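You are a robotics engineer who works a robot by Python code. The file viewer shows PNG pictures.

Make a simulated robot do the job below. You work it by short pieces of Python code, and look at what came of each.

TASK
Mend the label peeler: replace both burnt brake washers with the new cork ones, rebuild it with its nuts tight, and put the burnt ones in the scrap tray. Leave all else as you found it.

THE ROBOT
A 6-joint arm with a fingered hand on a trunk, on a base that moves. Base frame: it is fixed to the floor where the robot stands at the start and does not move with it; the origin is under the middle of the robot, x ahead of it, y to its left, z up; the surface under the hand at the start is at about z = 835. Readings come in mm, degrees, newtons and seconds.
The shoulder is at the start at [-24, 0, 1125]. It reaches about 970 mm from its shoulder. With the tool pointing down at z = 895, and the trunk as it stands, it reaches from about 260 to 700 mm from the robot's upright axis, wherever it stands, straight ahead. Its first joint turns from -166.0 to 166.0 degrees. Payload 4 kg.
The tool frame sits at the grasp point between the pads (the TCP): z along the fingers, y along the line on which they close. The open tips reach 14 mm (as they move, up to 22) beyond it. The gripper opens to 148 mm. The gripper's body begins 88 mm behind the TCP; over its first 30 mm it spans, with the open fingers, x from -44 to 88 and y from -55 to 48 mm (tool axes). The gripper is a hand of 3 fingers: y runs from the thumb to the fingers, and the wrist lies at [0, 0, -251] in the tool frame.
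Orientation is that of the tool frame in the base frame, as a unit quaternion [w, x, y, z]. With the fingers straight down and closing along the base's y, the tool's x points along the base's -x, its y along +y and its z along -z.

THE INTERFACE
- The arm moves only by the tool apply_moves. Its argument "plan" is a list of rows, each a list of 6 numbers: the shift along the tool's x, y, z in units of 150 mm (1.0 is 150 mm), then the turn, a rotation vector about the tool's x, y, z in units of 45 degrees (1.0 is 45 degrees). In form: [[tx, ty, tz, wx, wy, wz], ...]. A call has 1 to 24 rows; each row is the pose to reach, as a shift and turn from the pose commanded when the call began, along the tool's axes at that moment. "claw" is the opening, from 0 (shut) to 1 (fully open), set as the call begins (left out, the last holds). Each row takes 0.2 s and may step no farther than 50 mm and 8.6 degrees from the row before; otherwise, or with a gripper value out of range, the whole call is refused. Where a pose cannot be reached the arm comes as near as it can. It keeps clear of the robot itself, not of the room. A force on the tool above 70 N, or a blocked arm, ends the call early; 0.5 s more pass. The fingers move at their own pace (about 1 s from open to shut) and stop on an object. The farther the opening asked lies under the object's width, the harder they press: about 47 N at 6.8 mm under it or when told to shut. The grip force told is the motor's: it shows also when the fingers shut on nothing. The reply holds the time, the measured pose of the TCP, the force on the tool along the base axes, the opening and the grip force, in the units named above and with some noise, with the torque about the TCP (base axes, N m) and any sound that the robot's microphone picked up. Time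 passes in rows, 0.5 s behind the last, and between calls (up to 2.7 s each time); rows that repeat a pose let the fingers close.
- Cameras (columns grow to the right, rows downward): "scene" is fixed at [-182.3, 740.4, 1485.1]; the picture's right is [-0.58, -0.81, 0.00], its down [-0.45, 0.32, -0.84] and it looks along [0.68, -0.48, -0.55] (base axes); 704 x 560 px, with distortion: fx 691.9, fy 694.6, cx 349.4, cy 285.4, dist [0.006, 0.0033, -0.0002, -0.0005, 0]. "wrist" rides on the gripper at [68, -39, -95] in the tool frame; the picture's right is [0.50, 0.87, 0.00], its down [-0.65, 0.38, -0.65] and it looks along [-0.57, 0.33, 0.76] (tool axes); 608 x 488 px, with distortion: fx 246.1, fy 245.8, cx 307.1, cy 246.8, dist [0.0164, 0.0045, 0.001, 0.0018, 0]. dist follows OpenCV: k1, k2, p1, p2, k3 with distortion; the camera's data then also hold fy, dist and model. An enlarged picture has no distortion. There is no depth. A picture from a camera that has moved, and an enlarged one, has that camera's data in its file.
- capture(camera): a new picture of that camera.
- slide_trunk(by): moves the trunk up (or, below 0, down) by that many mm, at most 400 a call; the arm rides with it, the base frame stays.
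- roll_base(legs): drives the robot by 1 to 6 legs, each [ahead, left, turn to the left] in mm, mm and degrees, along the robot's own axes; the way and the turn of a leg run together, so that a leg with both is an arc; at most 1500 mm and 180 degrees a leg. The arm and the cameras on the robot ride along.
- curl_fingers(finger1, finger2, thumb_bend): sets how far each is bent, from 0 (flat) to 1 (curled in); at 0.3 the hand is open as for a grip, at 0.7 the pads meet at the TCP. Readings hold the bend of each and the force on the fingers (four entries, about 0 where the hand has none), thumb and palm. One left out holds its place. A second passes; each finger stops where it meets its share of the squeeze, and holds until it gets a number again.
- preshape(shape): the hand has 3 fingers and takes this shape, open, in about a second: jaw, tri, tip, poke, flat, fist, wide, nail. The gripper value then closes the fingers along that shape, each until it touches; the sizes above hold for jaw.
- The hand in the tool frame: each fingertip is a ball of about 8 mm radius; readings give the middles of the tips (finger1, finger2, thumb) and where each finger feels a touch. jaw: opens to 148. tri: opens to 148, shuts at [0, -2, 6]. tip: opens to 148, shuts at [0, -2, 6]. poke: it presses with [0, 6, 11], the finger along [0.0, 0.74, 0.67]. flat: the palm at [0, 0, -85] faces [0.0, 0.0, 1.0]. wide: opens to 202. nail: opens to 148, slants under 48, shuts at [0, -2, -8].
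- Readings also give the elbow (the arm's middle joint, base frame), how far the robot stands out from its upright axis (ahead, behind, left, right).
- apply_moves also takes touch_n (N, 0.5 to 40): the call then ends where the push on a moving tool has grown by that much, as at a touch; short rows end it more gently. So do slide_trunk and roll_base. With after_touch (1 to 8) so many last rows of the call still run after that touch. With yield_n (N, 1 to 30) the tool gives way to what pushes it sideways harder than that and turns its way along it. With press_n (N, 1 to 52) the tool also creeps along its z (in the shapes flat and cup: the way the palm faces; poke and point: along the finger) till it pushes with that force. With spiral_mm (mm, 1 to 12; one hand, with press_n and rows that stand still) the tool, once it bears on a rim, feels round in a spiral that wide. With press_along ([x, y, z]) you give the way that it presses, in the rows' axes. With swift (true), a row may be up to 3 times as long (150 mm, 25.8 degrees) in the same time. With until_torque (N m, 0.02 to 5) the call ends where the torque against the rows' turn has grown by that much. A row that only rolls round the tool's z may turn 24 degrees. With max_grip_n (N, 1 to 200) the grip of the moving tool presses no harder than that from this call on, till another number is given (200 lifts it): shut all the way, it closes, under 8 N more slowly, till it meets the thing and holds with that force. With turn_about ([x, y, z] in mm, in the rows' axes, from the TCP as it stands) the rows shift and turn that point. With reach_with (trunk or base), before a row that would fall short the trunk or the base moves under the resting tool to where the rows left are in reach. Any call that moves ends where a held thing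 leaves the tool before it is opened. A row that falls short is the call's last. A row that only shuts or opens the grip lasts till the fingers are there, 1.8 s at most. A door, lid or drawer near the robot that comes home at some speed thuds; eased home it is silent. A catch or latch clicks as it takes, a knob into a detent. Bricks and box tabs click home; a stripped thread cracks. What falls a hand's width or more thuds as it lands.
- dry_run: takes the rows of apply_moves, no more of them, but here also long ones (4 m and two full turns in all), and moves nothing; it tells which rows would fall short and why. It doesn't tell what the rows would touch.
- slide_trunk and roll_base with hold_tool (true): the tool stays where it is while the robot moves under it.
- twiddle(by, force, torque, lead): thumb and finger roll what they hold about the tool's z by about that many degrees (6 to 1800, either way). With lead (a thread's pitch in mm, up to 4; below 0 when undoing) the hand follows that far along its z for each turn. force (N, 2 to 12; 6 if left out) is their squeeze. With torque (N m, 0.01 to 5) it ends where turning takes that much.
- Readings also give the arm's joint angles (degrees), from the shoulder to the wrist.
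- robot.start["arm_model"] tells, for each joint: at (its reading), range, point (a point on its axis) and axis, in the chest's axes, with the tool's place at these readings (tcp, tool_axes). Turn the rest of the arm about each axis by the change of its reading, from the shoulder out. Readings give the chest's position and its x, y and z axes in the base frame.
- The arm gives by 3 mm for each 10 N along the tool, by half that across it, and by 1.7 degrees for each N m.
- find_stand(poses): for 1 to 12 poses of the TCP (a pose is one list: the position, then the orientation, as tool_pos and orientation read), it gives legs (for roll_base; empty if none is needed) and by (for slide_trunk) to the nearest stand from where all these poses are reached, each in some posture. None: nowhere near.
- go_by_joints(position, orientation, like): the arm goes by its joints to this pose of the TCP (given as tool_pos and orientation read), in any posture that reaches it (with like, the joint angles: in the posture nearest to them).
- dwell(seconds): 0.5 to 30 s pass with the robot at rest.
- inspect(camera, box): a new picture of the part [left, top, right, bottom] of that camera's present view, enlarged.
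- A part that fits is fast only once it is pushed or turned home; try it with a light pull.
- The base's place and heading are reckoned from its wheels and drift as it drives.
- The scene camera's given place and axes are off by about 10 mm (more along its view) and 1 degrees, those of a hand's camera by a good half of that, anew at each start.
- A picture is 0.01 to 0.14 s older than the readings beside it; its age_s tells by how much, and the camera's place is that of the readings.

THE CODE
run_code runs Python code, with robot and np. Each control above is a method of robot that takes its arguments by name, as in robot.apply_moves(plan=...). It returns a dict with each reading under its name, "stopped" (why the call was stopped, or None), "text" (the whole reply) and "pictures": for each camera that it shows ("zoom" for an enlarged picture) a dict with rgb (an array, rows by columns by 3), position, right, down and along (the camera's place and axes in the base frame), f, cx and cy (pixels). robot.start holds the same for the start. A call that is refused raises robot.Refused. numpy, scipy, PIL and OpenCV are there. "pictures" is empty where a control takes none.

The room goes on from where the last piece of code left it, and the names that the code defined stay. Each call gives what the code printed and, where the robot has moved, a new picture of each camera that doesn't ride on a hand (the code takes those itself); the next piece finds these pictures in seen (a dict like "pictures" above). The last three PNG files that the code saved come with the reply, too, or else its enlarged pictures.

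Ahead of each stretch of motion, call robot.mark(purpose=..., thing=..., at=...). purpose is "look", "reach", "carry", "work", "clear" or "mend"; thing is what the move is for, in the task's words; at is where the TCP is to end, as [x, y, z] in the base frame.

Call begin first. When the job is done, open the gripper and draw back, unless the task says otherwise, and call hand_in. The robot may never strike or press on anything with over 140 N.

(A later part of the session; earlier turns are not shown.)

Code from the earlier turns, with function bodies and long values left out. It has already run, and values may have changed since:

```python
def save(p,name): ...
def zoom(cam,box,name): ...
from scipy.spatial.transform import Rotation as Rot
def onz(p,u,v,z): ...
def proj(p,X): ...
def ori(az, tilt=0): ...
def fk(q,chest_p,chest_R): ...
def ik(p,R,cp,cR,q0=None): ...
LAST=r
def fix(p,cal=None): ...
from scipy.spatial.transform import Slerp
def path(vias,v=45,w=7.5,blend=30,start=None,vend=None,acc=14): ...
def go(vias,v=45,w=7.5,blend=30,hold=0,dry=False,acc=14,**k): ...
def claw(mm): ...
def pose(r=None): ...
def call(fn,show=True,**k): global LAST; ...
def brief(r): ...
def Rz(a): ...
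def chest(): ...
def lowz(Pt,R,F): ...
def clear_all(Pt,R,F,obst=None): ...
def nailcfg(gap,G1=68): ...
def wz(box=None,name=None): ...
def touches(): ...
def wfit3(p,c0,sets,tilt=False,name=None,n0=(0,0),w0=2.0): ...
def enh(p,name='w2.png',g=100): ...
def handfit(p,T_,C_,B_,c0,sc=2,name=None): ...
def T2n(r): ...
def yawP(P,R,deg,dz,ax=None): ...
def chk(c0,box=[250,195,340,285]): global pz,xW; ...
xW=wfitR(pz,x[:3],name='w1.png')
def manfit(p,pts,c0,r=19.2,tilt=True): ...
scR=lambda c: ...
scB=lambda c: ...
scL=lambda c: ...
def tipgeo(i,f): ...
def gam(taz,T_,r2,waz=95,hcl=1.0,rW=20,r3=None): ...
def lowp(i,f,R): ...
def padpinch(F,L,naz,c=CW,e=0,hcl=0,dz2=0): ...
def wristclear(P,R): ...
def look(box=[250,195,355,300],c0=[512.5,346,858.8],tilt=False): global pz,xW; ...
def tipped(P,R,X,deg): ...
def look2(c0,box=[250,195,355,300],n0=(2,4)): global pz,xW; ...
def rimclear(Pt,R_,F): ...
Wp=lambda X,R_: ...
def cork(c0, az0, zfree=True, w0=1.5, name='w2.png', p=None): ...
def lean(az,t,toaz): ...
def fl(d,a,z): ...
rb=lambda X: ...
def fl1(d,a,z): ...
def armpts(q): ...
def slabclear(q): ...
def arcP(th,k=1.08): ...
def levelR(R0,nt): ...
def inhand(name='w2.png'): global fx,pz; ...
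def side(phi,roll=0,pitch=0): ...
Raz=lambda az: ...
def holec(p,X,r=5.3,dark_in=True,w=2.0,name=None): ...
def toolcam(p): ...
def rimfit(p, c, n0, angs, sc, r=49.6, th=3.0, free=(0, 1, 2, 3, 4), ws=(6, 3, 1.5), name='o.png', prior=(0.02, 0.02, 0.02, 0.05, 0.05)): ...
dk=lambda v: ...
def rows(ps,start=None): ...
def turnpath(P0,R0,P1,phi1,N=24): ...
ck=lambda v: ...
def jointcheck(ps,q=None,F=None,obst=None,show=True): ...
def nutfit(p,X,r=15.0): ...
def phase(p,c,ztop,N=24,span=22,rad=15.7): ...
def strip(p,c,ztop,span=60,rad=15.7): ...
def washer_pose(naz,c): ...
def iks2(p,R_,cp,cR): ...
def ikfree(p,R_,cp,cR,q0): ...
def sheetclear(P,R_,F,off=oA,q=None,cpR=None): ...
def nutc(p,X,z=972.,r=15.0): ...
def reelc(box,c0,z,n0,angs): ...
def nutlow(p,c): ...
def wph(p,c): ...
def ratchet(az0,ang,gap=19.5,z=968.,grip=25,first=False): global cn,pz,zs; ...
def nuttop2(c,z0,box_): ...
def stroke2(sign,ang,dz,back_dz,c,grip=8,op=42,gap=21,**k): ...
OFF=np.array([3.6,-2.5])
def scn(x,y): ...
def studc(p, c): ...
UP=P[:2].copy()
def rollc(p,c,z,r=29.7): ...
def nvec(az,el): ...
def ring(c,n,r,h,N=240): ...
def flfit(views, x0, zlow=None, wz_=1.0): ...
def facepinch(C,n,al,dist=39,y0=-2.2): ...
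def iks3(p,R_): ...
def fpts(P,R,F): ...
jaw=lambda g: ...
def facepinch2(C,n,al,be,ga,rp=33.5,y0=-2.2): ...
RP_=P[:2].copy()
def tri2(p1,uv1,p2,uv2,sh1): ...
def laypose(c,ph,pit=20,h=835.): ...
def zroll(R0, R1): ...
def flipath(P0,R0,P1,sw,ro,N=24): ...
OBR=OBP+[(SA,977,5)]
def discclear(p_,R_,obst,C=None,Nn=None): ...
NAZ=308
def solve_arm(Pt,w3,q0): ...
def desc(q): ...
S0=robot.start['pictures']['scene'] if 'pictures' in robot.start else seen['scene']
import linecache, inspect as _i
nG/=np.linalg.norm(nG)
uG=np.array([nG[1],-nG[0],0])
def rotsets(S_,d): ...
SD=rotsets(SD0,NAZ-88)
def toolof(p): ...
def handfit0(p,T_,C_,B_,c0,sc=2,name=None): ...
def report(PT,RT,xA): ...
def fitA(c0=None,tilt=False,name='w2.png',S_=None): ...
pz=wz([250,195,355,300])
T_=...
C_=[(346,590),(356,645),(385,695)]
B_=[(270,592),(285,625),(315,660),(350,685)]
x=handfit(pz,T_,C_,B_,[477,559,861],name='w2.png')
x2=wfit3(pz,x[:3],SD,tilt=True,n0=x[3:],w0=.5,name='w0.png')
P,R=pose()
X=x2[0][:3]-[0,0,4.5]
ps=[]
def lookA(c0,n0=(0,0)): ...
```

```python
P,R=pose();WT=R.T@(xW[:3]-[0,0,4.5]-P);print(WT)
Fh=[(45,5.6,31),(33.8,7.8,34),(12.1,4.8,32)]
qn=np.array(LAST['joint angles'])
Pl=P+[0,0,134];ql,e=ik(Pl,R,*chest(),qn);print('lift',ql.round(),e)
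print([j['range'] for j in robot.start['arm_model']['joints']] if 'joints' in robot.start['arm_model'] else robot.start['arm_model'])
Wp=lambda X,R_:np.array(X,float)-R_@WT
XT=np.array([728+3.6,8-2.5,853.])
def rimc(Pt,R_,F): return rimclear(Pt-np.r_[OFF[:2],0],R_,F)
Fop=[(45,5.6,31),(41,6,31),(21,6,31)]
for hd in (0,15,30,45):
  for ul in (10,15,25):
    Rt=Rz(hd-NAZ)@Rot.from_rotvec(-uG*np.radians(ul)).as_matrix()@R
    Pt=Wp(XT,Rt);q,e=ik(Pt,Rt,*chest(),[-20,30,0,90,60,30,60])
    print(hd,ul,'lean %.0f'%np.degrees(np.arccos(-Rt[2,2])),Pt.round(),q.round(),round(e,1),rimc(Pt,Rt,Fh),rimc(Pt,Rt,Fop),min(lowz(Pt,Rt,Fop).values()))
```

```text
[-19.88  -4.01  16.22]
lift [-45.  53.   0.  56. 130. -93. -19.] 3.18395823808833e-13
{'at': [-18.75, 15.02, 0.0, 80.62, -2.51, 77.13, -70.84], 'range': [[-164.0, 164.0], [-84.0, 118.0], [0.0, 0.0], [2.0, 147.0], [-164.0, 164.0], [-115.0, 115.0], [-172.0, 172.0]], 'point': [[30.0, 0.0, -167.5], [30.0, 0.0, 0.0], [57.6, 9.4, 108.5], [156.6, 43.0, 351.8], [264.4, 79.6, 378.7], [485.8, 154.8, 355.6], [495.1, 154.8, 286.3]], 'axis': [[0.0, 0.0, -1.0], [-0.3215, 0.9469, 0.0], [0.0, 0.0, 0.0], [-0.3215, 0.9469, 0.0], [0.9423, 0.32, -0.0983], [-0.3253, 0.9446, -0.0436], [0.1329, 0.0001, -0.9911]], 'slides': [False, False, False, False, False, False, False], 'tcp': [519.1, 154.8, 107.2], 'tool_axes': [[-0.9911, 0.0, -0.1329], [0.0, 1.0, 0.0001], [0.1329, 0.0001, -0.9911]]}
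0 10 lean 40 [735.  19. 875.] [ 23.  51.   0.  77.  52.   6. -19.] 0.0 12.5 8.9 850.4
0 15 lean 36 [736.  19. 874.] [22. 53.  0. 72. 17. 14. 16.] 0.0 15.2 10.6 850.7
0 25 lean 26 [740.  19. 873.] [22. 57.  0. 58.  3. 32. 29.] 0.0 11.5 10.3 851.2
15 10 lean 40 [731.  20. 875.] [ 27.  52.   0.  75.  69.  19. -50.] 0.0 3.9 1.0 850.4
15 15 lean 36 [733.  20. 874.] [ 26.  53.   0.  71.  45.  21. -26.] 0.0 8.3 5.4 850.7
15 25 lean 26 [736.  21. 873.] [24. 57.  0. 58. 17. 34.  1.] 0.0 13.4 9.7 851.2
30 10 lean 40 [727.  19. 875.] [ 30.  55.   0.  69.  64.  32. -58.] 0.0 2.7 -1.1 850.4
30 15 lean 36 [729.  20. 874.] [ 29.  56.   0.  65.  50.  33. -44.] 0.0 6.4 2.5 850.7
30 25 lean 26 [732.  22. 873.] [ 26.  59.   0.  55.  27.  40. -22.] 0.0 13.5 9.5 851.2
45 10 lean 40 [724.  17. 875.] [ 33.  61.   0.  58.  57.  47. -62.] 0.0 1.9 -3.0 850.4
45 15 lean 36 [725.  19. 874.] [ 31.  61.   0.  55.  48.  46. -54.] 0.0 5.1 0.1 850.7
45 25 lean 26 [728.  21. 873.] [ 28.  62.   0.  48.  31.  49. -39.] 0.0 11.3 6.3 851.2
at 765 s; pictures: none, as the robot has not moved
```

```python
Rt=Rz(0-NAZ)@Rot.from_rotvec(-uG*np.radians(19)).as_matrix()@R
Pt=Wp(XT,Rt);Ph=Pt+[-3,3,42];qh,e=ik(Ph,Rt,*chest(),[22,53,0,72,17,14,16]);print(qh.round(),e)
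def carry_plan(P0,R0,q0,Ph,qh,vias,v=32,acc=7,n=None):
    pp=path([(a,R0,70) for a in vias]+[(Ph,R0)],v=v,w=7,acc=acc,start=(P0,R0))
    s=np.cumsum([np.linalg.norm(b[0]-a[0]) for a,b in zip([(P0,R0)]+pp[:-1],pp)]);s/=s[-1]
    out=[];q=q0.copy();Q=[]
    for (p_,_),u in zip(pp,s):
        q=solve_arm(p_,q0[4:]+(qh[4:]-q0[4:])*u,q);out.append((p_,fk(q,*chest())[1]));Q.append(q)
    return out,Q
ps2,Q2=carry_plan(Pl,R,ql,Ph,qh,[np.array([530,260,1035.]),np.array([690,55,1000.])],v=36,acc=8)
print(len(ps2))
pr=(Pl,R)
for (p_,R_),q in zip(ps2,Q2):
    print(p_.round(),q.round(),round(np.degrees(Rot.from_matrix(R_@pr[1].T).magnitude()),1),'clr',min(clear_all(p_,R_,Fh,OBR)),sheetclear(p_,R_,Fh,OFF)[0],'washer z',round((p_+R_@WT)[2]),rimc(p_,R_,Fh));pr=(p_,R_)
robot.mark(purpose='carry',thing='burnt brake washer of the label reel',at=[float(v) for v in Pt])
r=go([(Pl,R)],v=13,acc=4);touches()
pz=wz([250,195,355,300]);enh(pz,'w1.png');wz(None,'w0.png');
```

```text
[22. 49.  0. 68.  7. 23. 25.] 3.1727672286302116e-13
23
[ 488.  561. 1019.] [-45.  52.   0.  59. 129. -92. -18.] 1.6 clr 25.9 140 washer z 997 481.4
[ 490.  546. 1020.] [-45.  49.   0.  65. 126. -89. -17.] 3.2 clr 27.1 143 washer z 998 470.4
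[ 493.  524. 1021.] [-44.  46.   0.  73. 122. -85. -16.] 4.5 clr 26.3 147 washer z 1000 448.9
[ 498.  495. 1022.] [-43.  41.   0.  84. 116. -80. -14.] 5.5 clr 22.9 148 washer z 1001 420.3
[ 502.  461. 1024.] [-41.  36.   0.  94. 110. -74. -12.] 5.6 clr 41.4 149 washer z 1004 388.1
[ 507.  427. 1026.] [-38.  31.   0. 104. 104. -68.  -9.] 4.8 clr 45.6 150 washer z 1005 357.2
[ 512.  392. 1028.] [-34.  27.   0. 111.  97. -62.  -7.] 4.1 clr 38.6 151 washer z 1007 327.7
[ 516.  358. 1030.] [-30.  23.   0. 117.  91. -56.  -5.] 3.5 clr 36.9 152 washer z 1009 300.0
[ 521.  324. 1032.] [-25.  19.   0. 122.  84. -49.  -2.] 3.0 clr 35.4 153 washer z 1010 274.3
[ 529.  290. 1032.] [-19.  16.   0. 125.  78. -43.  -0.] 2.6 clr 36.7 151 washer z 1010 249.2
[ 541.  258. 1031.] [-12.  15.   0. 126.  72. -37.   2.] 2.3 clr 39.1 144 washer z 1009 223.9
[ 557.  227. 1029.] [ -6.  15.   0. 125.  65. -31.   4.] 2.2 clr 54.0 133 washer z 1006 198.6
[ 577.  199. 1025.] [ -0.  16.   0. 122.  59. -25.   7.] 2.2 clr 78.3 116 washer z 1001 174.2
[ 598.  172. 1020.] [  5.  18.   0. 118.  52. -19.   9.] 2.2 clr 96.5 99 washer z 997 153.0
[ 620.  145. 1015.] [  9.  21.   0. 114.  46. -13.  11.] 2.4 clr 121.1 81 washer z 992 137.6
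[ 641.  118. 1011.] [ 14.  24.   0. 108.  40.  -7.  13.] 2.5 clr 149.4 63 washer z 987 128.3
[ 662.   92. 1005.] [ 17.  27.   0. 102.  33.  -1.  16.] 2.9 clr 179.2 44 washer z 982 120.3
[683.  67. 993.] [20. 32.  0. 95. 27.  5. 18.] 3.5 clr 203.2 21 washer z 970 108.9
[703.  47. 974.] [21. 37.  0. 86. 21. 11. 20.] 4.3 clr 216.2 -5 washer z 951 92.5
[716.  36. 951.] [22. 42.  0. 80. 15. 16. 22.] 4.3 clr 222.1 -29 washer z 929 75.7
[726.  29. 933.] [22. 46.  0. 74. 11. 20. 23.] 3.3 clr 226.6 -47 washer z 912 62.3
[732.  25. 921.] [22. 48.  0. 70.  9. 22. 24.] 2.2 clr 230.3 -58 washer z 900 49.9
[735.  22. 916.] [22. 49.  0. 68.  7. 23. 25.] 1.0 clr 232.2 -64 washer z 895 44.1
t 767.7 pos [ 487.7  568.7 1019.4] az -109.7 z [ 378. -669. -640.] F [0.6, 0.4, 1.0] T [-0.01, 0.05, -0.01] gap 36.7 grip 5.7 stop 
   tips [[38.9, 22.2, 4.8], [-30.9, 14.6, 8.2], [0.5, -12.0, 5.0]] bend [0.5, 0.55, 0.67] ff [0.0, 5.7, 0.0, 0.0, 5.6, 0.0] q [-45.4, 53.0, 0.0, 55.9, 130.4, -92.7, -18.6]
   >> touch: [-, [-33.1, 10.3, 17.9], [-5.4, -12.8, 14.8]]
   est [ 487.48  568.7  1018.85] innov [0.37 0.   0.91]
  touch 1 from tip (world) [ 2.85 -3.45 -9.87] at [462.14 546.98 998.63]
  touch 2 from tip (world) [-1.32 -6.35 -9.46] at [491.68 567.92 999.01]
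  tips (world) [array([ 459.29,  550.44, 1008.5 ]), array([ 493.  ,  574.26, 1008.47])]
at 768 s; pictures: scene, w1.png, w0.png
```

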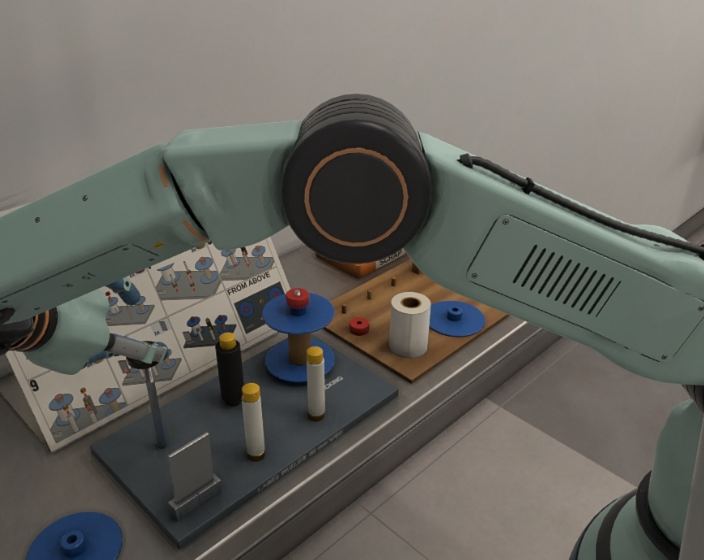

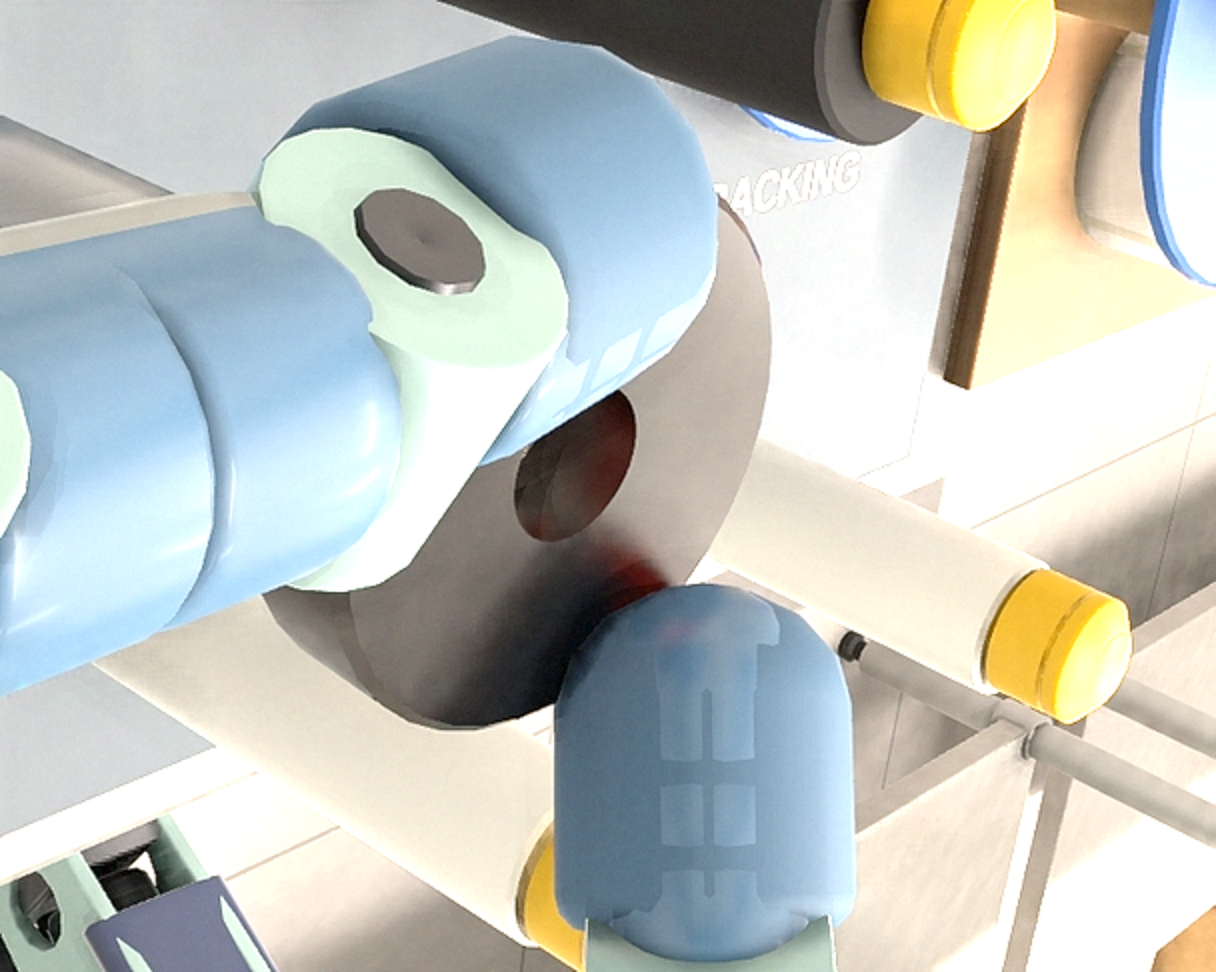

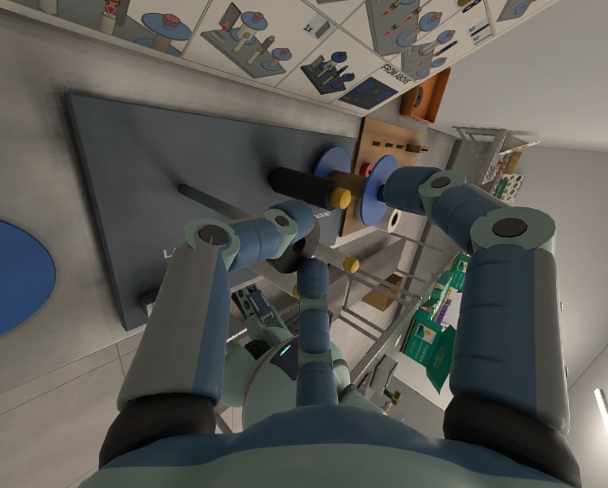

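```python
f=fix(S0)
print('sheet bottom right',onz(f,293,300,835),onz(fix(seen['scene']),52,447,835))
P,R=pose();qn=np.array(LAST['joint angles'])
ps2,Q2=carry_plan(P,R,qn,Ph,qh,[np.array([520,250,1038.]),np.array([690,45,1000.])],v=36,acc=8)
print(len(ps2),[round(q[5]) for q in Q2])
print(robot.dry_run(plan=rows(ps2))['text'])
print(np.degrees(Rot.from_matrix(fk(qn,*chest())[1]@R.T).as_rotvec()),fk(qn,*chest())[0]-P)
save(S0,'s0.png')
```

```text
sheet bottom right [674.33 242.24 835.  ] [565.06 673.76 835.  ]
23 [-91, -89, -85, -80, -74, -67, -61, -55, -49, -43, -37, -31, -25, -19, -13, -7, -1, 5, 11, 16, 20, 22, 23]
every row is in reach
fingertips at the last pose, as now bent (base frame): [[774.0, 36.0, 933.0], [728.0, -12.0, 910.0], [729.0, 30.0, 908.0]]
[0.02 0.13 0.06] [-0.56 -0.54 -1.27]
at 768 s; pictures: scene, s0.png
```

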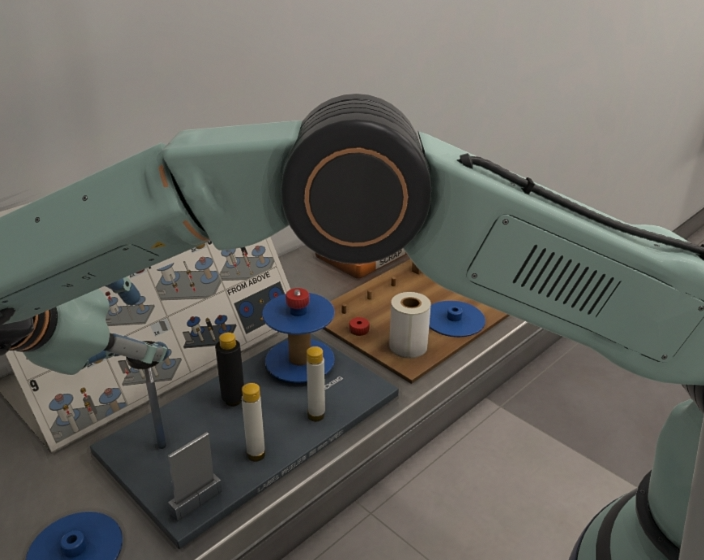

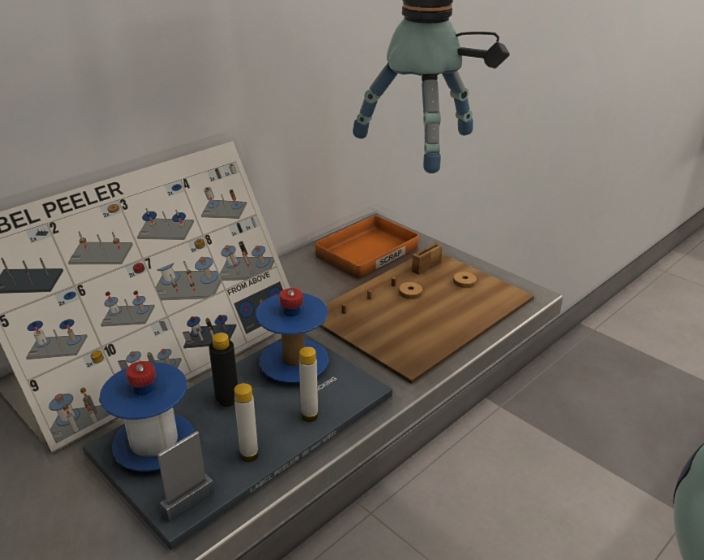

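```python
print('counter back edge',onz(f,368,206,835),onz(f,275,243,835))
print('cam at end',Ph+Rt@[68,-39,-95])
r=call('apply_moves',plan=rows(ps2));touches()
w=wz(None,'w0.png');zs=zoom('scene',[290,170,450,297],'z.png')
```

```text
counter back edge [889.59 -82.61 835.  ] [863.66 164.55 835.  ]
cam at end [705.07 109.57 997.7 ]
t 772.8 pos [733.3  21.  917.4] az -48.2 z [ 515. -122. -848.] F [0.0, 0.8, 2.0] T [0.03, -0.01, -0.03] gap 36.0 grip 5.0 stop 
   tips [[38.9, 22.2, 4.8], [-30.7, 13.2, 7.9], [0.4, -10.7, 5.1]] bend [0.5, 0.56, 0.67] ff [0.0, 5.0, 0.0, 0.0, 4.9, 0.0] q [22.2, 49.0, 0.0, 69.2, 7.4, 22.9, 25.0]
   >> touch: [-, [-33.2, 10.8, 16.8], [-3.7, -12.4, 12.0]]
   est [733.8   21.42 916.97] innov [-1.68 -1.41  1.43]
  touch 1 from tip (world) [ 1.59 -1.31 -9.33] at [728.34 -12.25 898.61]
  touch 2 from tip (world) [-0.01 -2.72 -7.74] at [730.29  25.5  900.16]
  tips (world) [array([726.74, -10.94, 907.93]), array([730.3 ,  28.22, 907.91])]
at 773 s; pictures: scene, w0.png, z.png
```

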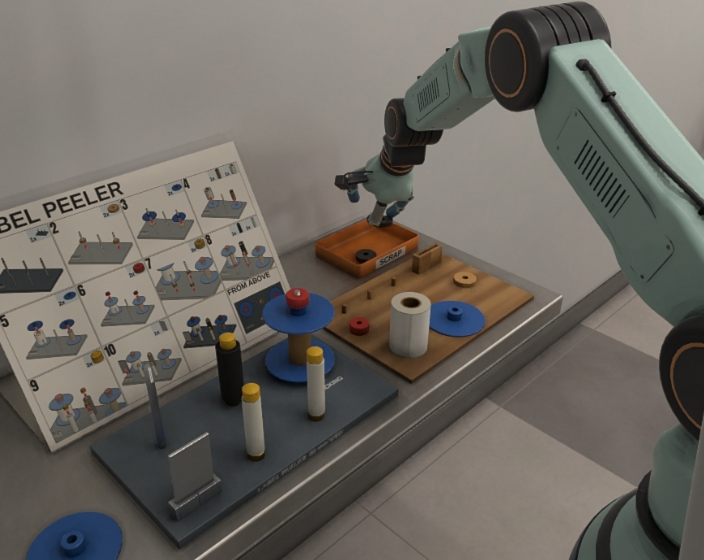

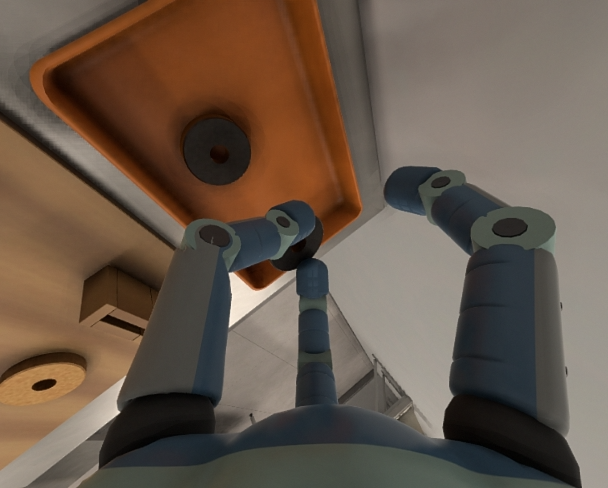

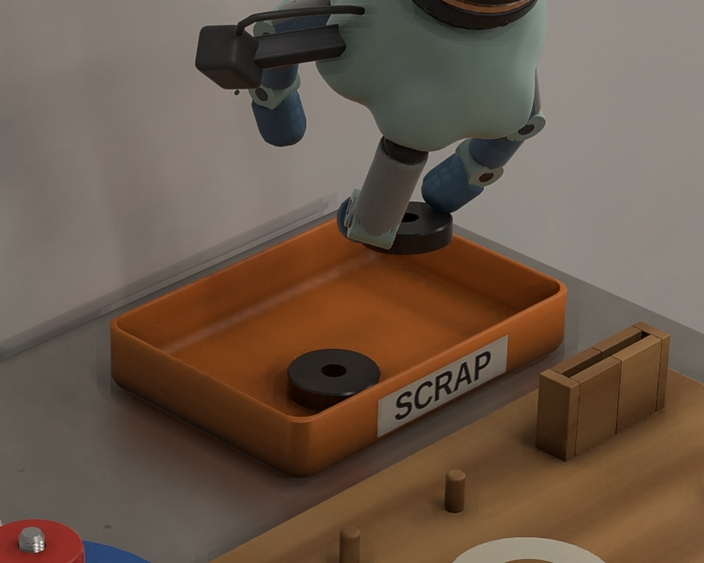

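```python
f=fix(w)
TRm=np.array([onz(f,*uv,865) for uv in [(28,72),(255,291),(362,208)]]);print(TRm,'first washer',onz(f,217,151,847))
P,R=pose();print('washer now',P+R@WT)
Pn=P+[2,2,-46];print(Pn+R@WT,rimc(Pn,R,Fh),rimc(Pn,R,Fop),lowz(Pn,R,Fop))
c1=onz(f,217,151,847);print('gap to first washer',np.linalg.norm((Pn+R@WT-c1)[:2])-40)
r=go([(Pn,R)],v=7,acc=4,touch_n=4);touches()
robot.mark(purpose='clear',thing='burnt brake washer of the label reel',at=[float(v) for v in Pn])
r=call('curl_fingers',finger2=0.54,thumb_bend=0.635)
w=wz(None,'w0.png');zs=zoom('scene',[290,170,450,297],'z.png')
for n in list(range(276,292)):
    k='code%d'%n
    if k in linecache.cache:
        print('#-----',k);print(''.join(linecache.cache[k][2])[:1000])
```

```text
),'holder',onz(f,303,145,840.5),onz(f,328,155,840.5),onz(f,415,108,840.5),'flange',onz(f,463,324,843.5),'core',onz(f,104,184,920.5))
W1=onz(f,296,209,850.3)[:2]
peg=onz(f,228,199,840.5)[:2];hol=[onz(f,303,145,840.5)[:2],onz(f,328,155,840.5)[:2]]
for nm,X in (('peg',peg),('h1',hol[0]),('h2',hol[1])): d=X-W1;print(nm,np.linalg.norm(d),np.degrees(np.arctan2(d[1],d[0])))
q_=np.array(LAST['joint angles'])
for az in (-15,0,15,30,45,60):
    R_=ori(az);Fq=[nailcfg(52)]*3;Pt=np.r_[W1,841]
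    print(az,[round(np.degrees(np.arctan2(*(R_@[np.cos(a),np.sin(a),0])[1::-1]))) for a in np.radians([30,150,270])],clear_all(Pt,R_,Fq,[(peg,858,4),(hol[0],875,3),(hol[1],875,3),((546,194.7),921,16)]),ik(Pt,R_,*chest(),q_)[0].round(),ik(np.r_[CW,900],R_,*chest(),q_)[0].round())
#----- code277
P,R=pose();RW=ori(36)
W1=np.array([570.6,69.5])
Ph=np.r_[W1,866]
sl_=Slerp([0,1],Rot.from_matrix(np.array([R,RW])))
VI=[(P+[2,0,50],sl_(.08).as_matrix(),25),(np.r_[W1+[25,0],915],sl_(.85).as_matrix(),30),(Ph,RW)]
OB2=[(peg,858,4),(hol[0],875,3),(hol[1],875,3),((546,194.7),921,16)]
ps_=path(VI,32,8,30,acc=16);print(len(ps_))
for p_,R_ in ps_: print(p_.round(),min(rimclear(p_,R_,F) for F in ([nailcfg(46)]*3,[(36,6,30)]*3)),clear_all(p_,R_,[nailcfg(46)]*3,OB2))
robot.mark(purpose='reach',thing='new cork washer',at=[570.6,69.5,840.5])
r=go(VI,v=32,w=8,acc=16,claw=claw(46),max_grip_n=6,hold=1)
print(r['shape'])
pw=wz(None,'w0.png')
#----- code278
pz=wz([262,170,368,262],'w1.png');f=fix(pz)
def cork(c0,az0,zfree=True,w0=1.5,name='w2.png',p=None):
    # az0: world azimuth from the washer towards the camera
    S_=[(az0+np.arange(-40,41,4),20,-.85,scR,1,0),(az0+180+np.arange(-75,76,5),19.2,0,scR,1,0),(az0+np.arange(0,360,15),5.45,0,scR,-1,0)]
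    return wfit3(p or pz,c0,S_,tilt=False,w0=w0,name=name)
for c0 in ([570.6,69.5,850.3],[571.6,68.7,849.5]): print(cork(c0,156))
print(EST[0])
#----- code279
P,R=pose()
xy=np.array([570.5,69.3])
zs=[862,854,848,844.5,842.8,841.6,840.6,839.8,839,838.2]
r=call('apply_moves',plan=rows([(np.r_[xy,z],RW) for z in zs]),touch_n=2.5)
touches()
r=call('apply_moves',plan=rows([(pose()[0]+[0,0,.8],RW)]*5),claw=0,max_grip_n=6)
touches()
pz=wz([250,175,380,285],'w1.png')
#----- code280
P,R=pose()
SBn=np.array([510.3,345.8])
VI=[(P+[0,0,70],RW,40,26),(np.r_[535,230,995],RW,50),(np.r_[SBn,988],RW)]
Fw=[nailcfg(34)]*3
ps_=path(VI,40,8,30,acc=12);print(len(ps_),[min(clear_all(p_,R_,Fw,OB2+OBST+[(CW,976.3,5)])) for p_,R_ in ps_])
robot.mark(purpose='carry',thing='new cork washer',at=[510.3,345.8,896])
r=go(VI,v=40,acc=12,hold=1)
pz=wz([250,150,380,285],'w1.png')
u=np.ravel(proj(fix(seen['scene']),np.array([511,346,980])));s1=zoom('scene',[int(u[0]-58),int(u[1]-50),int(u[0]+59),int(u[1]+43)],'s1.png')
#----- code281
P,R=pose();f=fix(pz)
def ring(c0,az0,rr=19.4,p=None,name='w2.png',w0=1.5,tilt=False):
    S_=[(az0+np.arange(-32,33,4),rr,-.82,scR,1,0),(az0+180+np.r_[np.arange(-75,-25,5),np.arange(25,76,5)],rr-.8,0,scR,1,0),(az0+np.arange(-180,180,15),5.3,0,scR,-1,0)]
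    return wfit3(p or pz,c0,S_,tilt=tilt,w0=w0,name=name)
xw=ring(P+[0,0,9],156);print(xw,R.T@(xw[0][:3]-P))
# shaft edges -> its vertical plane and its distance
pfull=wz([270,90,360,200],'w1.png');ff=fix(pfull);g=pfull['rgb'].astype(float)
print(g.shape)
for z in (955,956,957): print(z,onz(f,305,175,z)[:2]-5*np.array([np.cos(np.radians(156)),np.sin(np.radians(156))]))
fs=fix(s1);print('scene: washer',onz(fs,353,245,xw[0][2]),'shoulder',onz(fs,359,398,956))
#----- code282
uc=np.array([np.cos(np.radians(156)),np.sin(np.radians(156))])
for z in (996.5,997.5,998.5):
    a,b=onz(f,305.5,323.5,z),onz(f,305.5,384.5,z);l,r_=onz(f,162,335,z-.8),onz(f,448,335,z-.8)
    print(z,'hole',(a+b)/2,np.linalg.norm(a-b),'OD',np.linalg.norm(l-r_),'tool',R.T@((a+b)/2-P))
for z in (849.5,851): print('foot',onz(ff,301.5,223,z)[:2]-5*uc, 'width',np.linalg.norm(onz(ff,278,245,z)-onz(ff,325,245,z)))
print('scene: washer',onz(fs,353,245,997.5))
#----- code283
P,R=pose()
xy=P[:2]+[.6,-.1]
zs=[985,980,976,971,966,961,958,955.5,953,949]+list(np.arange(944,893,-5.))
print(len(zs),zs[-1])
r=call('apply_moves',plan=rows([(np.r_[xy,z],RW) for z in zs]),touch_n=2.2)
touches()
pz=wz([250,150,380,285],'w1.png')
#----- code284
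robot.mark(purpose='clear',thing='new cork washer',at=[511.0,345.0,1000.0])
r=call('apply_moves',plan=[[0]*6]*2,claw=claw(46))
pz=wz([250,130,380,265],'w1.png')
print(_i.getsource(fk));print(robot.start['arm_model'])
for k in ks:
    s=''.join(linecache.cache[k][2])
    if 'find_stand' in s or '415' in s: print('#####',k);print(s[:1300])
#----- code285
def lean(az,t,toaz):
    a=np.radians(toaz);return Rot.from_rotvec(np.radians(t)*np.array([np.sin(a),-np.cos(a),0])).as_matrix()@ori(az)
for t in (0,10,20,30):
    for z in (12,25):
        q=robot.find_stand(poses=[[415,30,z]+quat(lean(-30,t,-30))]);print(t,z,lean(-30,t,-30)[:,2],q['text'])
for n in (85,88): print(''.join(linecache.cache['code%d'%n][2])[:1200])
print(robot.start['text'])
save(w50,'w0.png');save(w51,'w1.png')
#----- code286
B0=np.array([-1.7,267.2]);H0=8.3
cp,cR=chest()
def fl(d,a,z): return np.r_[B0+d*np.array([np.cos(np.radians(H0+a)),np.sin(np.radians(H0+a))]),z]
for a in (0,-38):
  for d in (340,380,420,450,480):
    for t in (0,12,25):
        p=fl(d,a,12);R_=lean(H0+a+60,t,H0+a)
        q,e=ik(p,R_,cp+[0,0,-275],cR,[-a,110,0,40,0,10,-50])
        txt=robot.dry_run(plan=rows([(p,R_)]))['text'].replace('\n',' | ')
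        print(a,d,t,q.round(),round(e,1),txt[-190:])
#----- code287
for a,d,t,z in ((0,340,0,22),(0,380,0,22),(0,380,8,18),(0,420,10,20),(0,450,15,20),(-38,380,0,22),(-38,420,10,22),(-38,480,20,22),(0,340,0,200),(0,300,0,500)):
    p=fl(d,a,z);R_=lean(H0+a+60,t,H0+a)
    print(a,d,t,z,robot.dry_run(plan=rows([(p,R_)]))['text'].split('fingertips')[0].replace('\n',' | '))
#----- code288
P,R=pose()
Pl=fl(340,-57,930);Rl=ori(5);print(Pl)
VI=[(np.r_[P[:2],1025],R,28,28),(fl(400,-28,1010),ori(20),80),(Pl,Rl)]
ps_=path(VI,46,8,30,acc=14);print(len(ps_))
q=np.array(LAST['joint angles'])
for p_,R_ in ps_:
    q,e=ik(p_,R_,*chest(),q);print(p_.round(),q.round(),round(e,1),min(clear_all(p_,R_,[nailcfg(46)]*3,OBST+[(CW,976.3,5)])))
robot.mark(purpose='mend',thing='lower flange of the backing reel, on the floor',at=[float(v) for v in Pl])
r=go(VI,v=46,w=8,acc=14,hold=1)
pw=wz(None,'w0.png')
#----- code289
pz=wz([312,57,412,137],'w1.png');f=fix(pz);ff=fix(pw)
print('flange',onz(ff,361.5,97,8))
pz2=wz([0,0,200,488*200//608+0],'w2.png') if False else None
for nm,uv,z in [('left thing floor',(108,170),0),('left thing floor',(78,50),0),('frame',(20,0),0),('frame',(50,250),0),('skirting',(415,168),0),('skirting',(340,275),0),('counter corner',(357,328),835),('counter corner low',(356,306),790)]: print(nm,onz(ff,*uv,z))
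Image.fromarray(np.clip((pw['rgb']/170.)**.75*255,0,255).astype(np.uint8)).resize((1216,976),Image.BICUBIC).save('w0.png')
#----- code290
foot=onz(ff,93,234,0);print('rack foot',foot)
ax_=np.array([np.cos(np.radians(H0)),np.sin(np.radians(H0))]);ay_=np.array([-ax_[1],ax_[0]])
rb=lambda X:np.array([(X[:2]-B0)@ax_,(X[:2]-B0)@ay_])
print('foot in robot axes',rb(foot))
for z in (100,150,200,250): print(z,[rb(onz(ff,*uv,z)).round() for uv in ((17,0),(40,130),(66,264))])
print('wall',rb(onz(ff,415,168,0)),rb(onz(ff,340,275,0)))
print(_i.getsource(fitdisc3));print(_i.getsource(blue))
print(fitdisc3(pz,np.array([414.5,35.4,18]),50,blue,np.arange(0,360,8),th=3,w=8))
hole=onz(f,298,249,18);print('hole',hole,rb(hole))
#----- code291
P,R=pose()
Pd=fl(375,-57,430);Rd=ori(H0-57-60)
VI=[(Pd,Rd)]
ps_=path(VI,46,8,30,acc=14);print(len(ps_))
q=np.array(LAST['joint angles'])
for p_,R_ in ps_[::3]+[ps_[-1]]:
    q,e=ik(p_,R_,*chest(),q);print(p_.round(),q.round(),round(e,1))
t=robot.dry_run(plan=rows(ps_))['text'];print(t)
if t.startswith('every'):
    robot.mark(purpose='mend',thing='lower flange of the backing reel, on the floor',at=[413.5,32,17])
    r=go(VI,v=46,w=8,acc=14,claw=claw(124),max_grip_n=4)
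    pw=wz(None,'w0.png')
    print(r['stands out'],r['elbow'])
at 776 s; pictures: scene, w0.png, z.png
```

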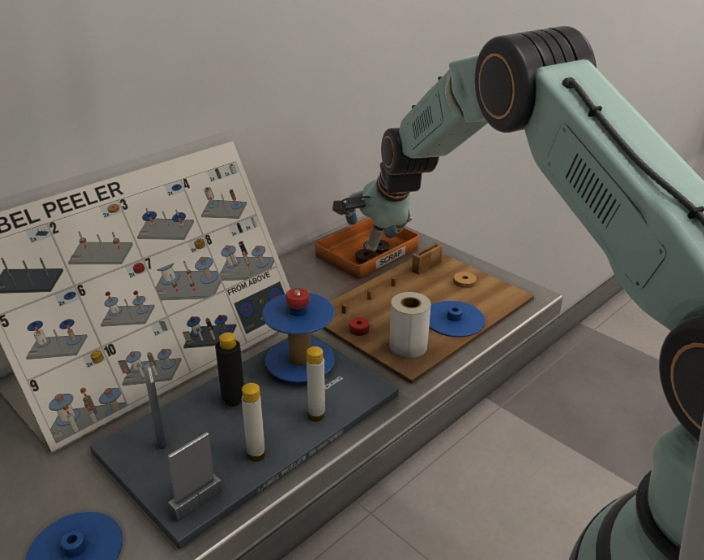

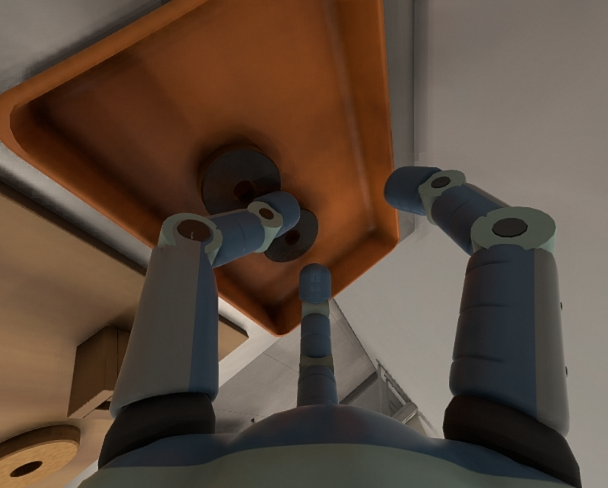

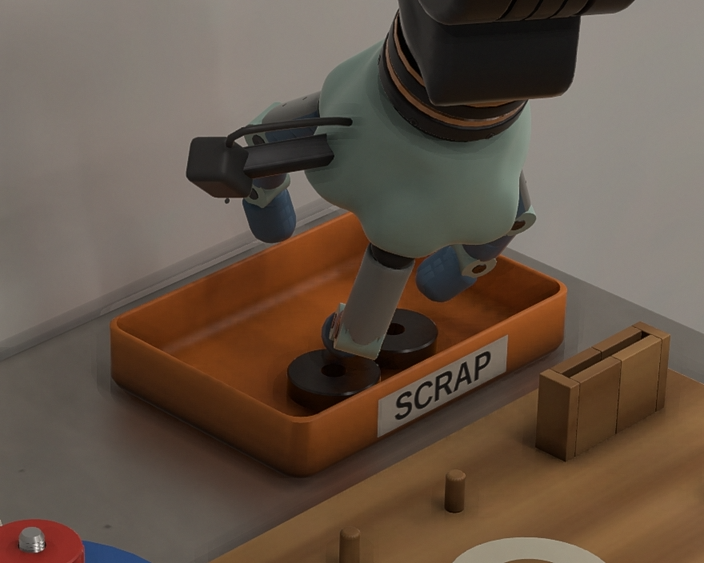

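```python
brief(LAST)
zs=zoom('scene',[395,225,505,312],'z.png');fs=fix(zs)
print('cork',onz(fs,447,342,850.3)+np.r_[OFF[:2],0])
print([round(np.degrees(np.arctan2(*(ori(36)@[np.cos(a),np.sin(a),0])[1::-1]))) for a in np.radians([30,150,270])])
q_=np.array(LAST['joint angles'])
for az in (-20,0,20,36,60):
    print(az,ik(np.array([542.7,-30.4,850]),ori(az),*chest(),q_)[0].round(),ik(np.array([476.5,559.5,900]),ori(az),*chest(),[-38,30,0,90,0,60,-100])[0].round())
```

```text
t 775.9 pos [735.5  24.1 871.4] az -48.2 z [ 515. -122. -848.] F [0.0, 0.6, 0.6] T [-0.02, 0.03, -0.02] gap 42.7 grip 0.1 stop 
   tips [[38.9, 22.2, 4.8], [-32.6, 17.2, 7.2], [0.2, -19.7, 6.1]] bend [0.5, 0.54, 0.63] ff [0.1, 0.0, 0.0, 0.0, 0.0, 0.0] q [21.6, 53.6, 0.0, 68.3, 7.8, 19.2, 24.8]
   >> mean force: [0.3, 0.23, -0.34]
cork [543.02 -30.91 850.3 ]
[96, -24, -144]
-20 [31. 48.  0. 79.  5. 47. -6.] [-28.  43.   0.  78.  -5.  52.  59.]
0 [ 31.  48.   0.  79.   5.  47. -26.] [-28.  43.   0.  78.  -5.  52.  39.]
20 [ 31.  48.   0.  79.   5.  47. -46.] [-28.  43.   0.  78.  -5.  52.  19.]
36 [ 31.  48.   0.  79.   5.  47. -62.] [-28.  43.   0.  78.  -5.  52.   3.]
60 [ 31.  48.   0.  79.   5.  47. -86.] [-28.  43.   0.  78.  -5.  52. -21.]
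at 776 s; pictures: z.png
```

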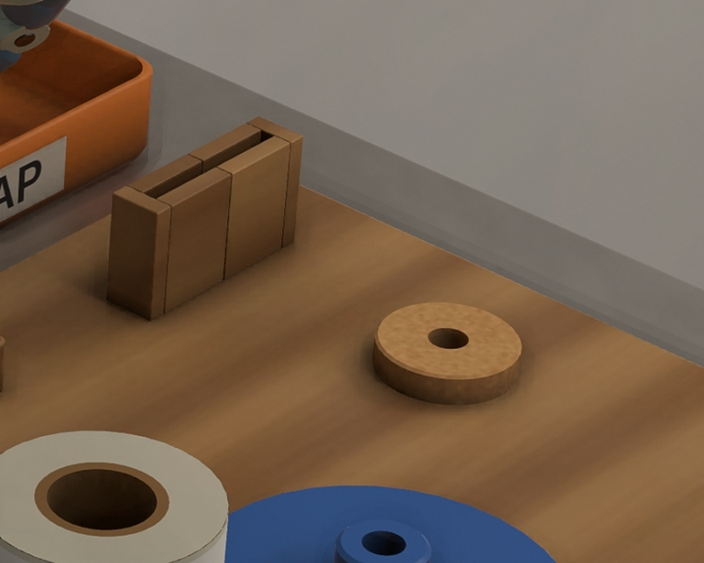

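```python
P,R=pose();RW=ori(0);W2=np.array([543.0,-30.7])
hol=[onz(fs,u,v,874.5)[:2]+OFF[:2] for u,v in ((112,195),(160,210),(302,136),(260,118))];print(hol)
OB2=[(h,875,4) for h in hol]+[((hol[1]+hol[2])/2,875,6),(RP_[:2],942,31),(UP[:2],862,50)]
sl_=Slerp([0,1],Rot.from_matrix(np.array([R,RW])))
VI=[(P+[-10,0,52],sl_(.12).as_matrix(),25),(np.r_[W2+[60,12],935],sl_(.8).as_matrix(),40),(np.r_[W2,905],RW)]
ps_=path(VI,34,7.5,30,acc=13);print(len(ps_));Q=jointcheck(ps_)
print([(rimc(p_,R_,Fop),min(clear_all(p_,R_,Fop,OB2))) for p_,R_ in ps_],clear_all(np.r_[W2,905],RW,jaw(148),OB2),clear_all(np.r_[W2,842],RW,[nailcfg(46)]*3,OB2))
robot.mark(purpose='reach',thing='new cork washer',at=[543.0,-30.7,842])
r=call('apply_moves',plan=rows(ps_),max_grip_n=6)
r=call('preshape',shape='nail')
pz=wz([255,125,361,217],'w1.png')
for c0 in ([543,-30.7,850.3],[544,-31.5,850]): print(cork(c0,120))
```

```text
[array([626.3 ,  20.15]), array([612.29,  14.71]), array([620.8 , -46.05]), array([635.62, -43.4 ])]
11
11 max joint step 8.0 err 0.0 clear 1000000000.0 end [ 31.  42.   0.  79.   5.  52. -26.] min|q6| 21
[(17.8, 57.4), (31.6, 61.2), (44.2, 63.1), (40.2, 51.7), (48.0, 39.2), (60.4, 38.9), (61.6, 40.4), (69.8, 41.3), (85.1, 32.9), (98.7, 36.5), (105.0, 41.1)] [40.6, 33.2, 58.7, 69.2, 55.0, 104.8, 47.9] [37.8, 25.9, 46.2, 60.4, 40.7, 87.7, 34.1]
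t 778.7 pos [543.8 -29.6 905.7] az 0.1 z [   -4.     1. -1000.] F [0.3, -0.3, -0.8] T [0.04, 0.0, 0.01] gap 43.3 grip 0.1 stop 
   tips [[38.9, 22.2, 4.8], [-33.0, 18.0, 5.7], [0.2, -19.7, 6.1]] bend [0.5, 0.54, 0.63] ff [0.0, 0.1, 0.1, 0.0, 0.0, 0.0] q [31.3, 42.7, 0.0, 78.5, 4.9, 52.7, -26.3]
   est [543.56 -29.93 905.49] innov [0.8 1.1 0.7]
t 779.6 pos [544.  -29.6 905.9] az 0.1 z [   -4.     1. -1000.] F [-0.1, 0.3, 0.3] T [0.03, 0.02, -0.01] gap 138.6 grip 0.1 stop 
   tips [[69.6, 40.9, 7.0], [-69.4, 40.2, 6.0], [-0.1, -81.1, 6.2]] bend [0.3, 0.31, 0.33] ff [0.0, 0.0, 0.1, 0.0, 0.0, 0.0] q [31.3, 42.7, 0.0, 78.4, 5.0, 52.7, -26.2]
   est [543.74 -29.8  905.65] innov [0.44 0.33 0.41]
(array([541.44, -31.64, 849.8 ,   0.  ,   0.  ]), np.float64(0.067), 76)
(array([542.26, -29.42, 854.17,   0.  ,   0.  ]), np.float64(0.264), 76)
at 780 s; pictures: scene, w1.png, w2.png
```

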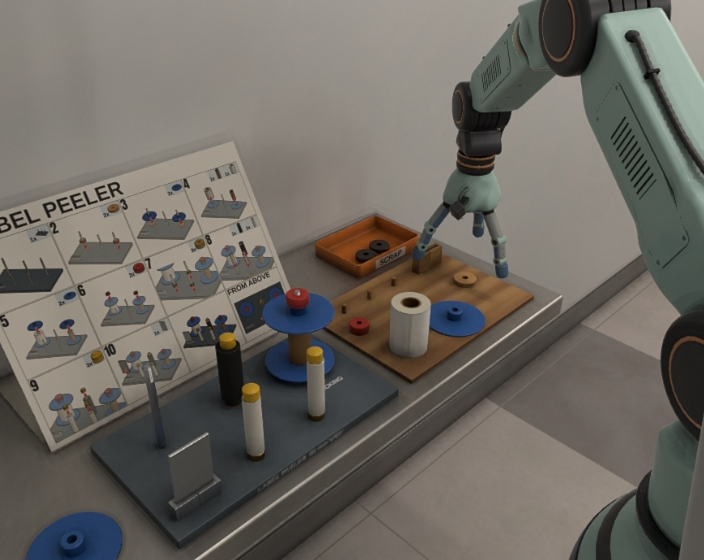

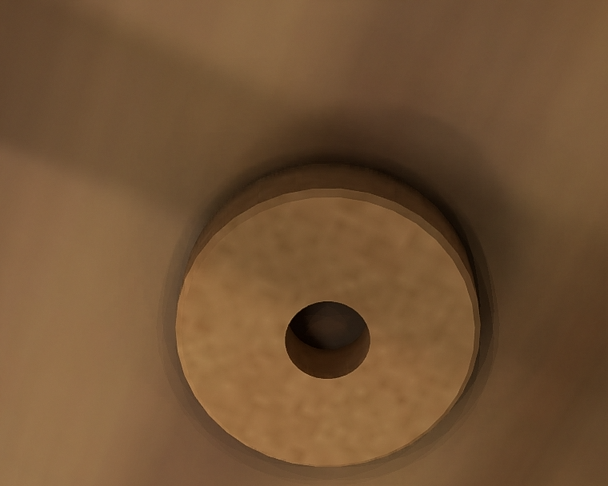

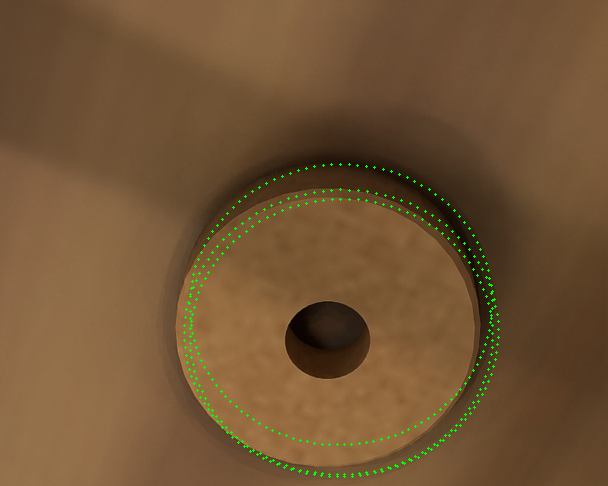

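```python
P,R=pose();xy=np.array([541.2,-31.1])
zs_=[902,896,888,880,872,864,857,851,847,844.5,842.8,841.6,840.6,839.8,839,838.2]
r=call('apply_moves',plan=rows([(np.r_[xy+(P[:2]-xy)*max(0,1-(i+1)/4),z],RW) for i,z in enumerate(zs_)]),touch_n=2.5,claw=claw(46))
touches()
if LAST['tool_pos'][2]<844.5:
    r=call('apply_moves',plan=rows([(pose()[0]+[0,0,.8],RW)]*5),claw=0,max_grip_n=6)
    touches()
pz=wz([250,175,380,285],'w1.png')
```

```text
t 783.9 pos [540.6 -31.8 842.7] az 0.1 z [   -4.     1. -1000.] F [-0.2, 0.3, 1.8] T [-0.02, -0.04, 0.01] gap 47.4 grip 0.0 stop stopped in row 15: the force on the tool changed by as much as was asked; the commanded po
   tips [[27.1, 16.0, -8.4], [-27.1, 14.9, -7.2], [-0.9, -31.8, -7.8]] bend [0.61, 0.61, 0.5] ff [0.7, 0.7, 0.0, 0.0, 0.0, 0.0] q [31.2, 48.4, 0.0, 79.1, 5.4, 46.3, -26.8]
   >> touch: [[21.6, 14.1, 0.1], [-21.4, 14.6, 0.1], -]
   est [540.6 -31.8 842.7] innov None
  touch 0 from tip (world) [-1.93 -5.49 -8.5 ] at [554.67 -10.18 842.57]
  touch 1 from tip (world) [-0.34  5.71 -7.29] at [555.23 -53.18 842.51]
  tips (world) [array([555.57, -58.89, 849.8 ]), array([508.83, -32.76, 850.63])]
t 785.3 pos [540.7 -31.9 842.6] az 0.0 z [    1.    -4. -1000.] F [-0.8, 0.0, 0.4] T [-0.01, 0.0, 0.01] gap 35.2 grip 6.3 stop 
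   tips [[20.9, 12.0, -9.4], [-22.5, 11.8, -8.9], [0.2, -26.7, -9.0]] bend [0.66, 0.66, 0.53] ff [4.2, 4.6, 0.1, 0.0, 3.3, 0.1] q [31.1, 48.1, 0.0, 79.7, 5.4, 45.5, -26.7]
   >> mean force: [-0.12, -0.06, 0.65]
   >> touch: [[16.1, 9.8, -9.1], [-15.7, 9.2, -9.3], [-2.8, -20.4, -9.5]]
   est [540.64 -31.84 843.14] innov [ 0.1 -0.1 -0.9]
  touch 0 from tip (world) [-2.2  -4.8  -0.29] at [550.43 -15.72 852.21]
  touch 1 from tip (world) [-2.6   6.8   0.38] at [549.83 -47.52 852.48]
  touch 2 from tip (world) [ 6.3  -3.    0.51] at [520.23 -34.62 852.63]
  tips (world) [array([552.43, -54.32, 852.1 ]), array([513.93, -31.62, 852.12])]
at 785 s; pictures: scene, w1.png
```

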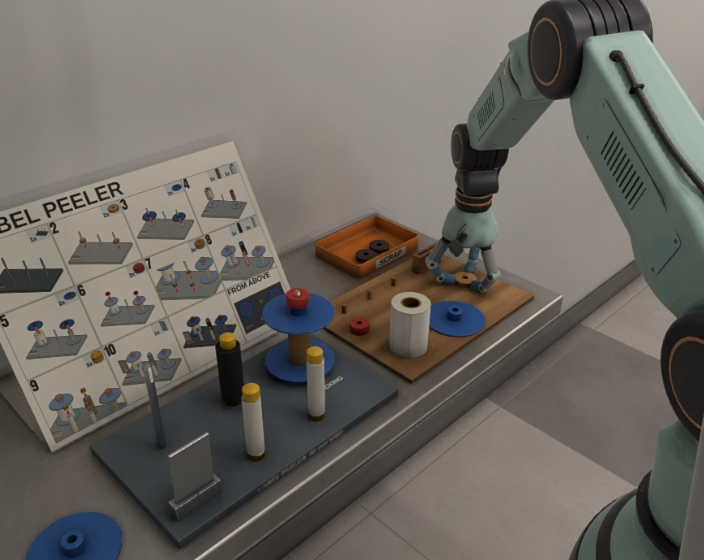

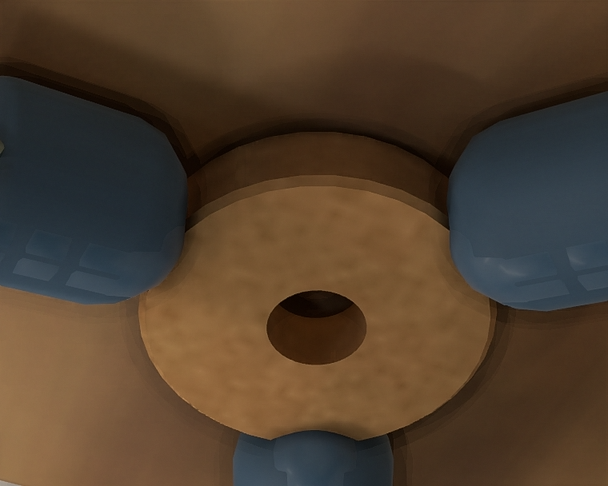

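```python
P,R=pose();SA_=np.array([476.2,559.6])
VI=[(P+[0,0,75],RW,40,26),(np.r_[520,170,1012],RW,60),(np.r_[484,490,1012],RW,40),(np.r_[SA_,988],RW)]
Fw=[nailcfg(34)]*3
ps_=path(VI,44,8,30,acc=12);print(len(ps_),[min(clear_all(p_,R_,Fw,OB2+OBR)) for p_,R_ in ps_])
robot.mark(purpose='carry',thing='new cork washer',at=[476.2,559.6,894])
r=call('apply_moves',plan=rows(ps_+([ps_[-1]] if len(ps_)<24 else [])))
pz=wz([250,150,380,285],'w1.png')
u=np.ravel(proj(fix(seen['scene']),np.array([472,562,980])));s1=zoom('scene',[int(u[0]-58),int(u[1]-50),int(u[0]+59),int(u[1]+43)],'s1.png')
```

```text
20 [31.6, 38.5, 51.5, 68.4, 77.1, 86.3, 62.6, 55.2, 62.5, 71.5, 52.4, 34.7, 34.6, 35.3, 52.5, 52.6, 42.2, 22.1, 17.8, 18.5]
t 789.6 pos [477.2 559.6 987.9] az 0.2 z [    3.    -6. -1000.] F [0.8, 0.9, -0.4] T [-0.05, 0.02, 0.01] gap 34.9 grip 5.2 stop 
   tips [[21.8, 12.5, -9.3], [-22.5, 11.8, -8.9], [0.2, -26.7, -9.0]] bend [0.66, 0.66, 0.53] ff [3.5, 4.9, 0.0, 0.1, 3.4, 0.0] q [-29.0, 36.2, 0.0, 75.7, -4.6, 61.5, 38.9]
   >> touch: [[15.3, 10.5, -8.7], [-16.7, 9.6, -9.3], [-1.6, -19.7, -8.7]]
   est [476.6  559.6  987.96] innov [ 1.   0.  -0.1]
at 790 s; pictures: scene, w1.png, s1.png
```

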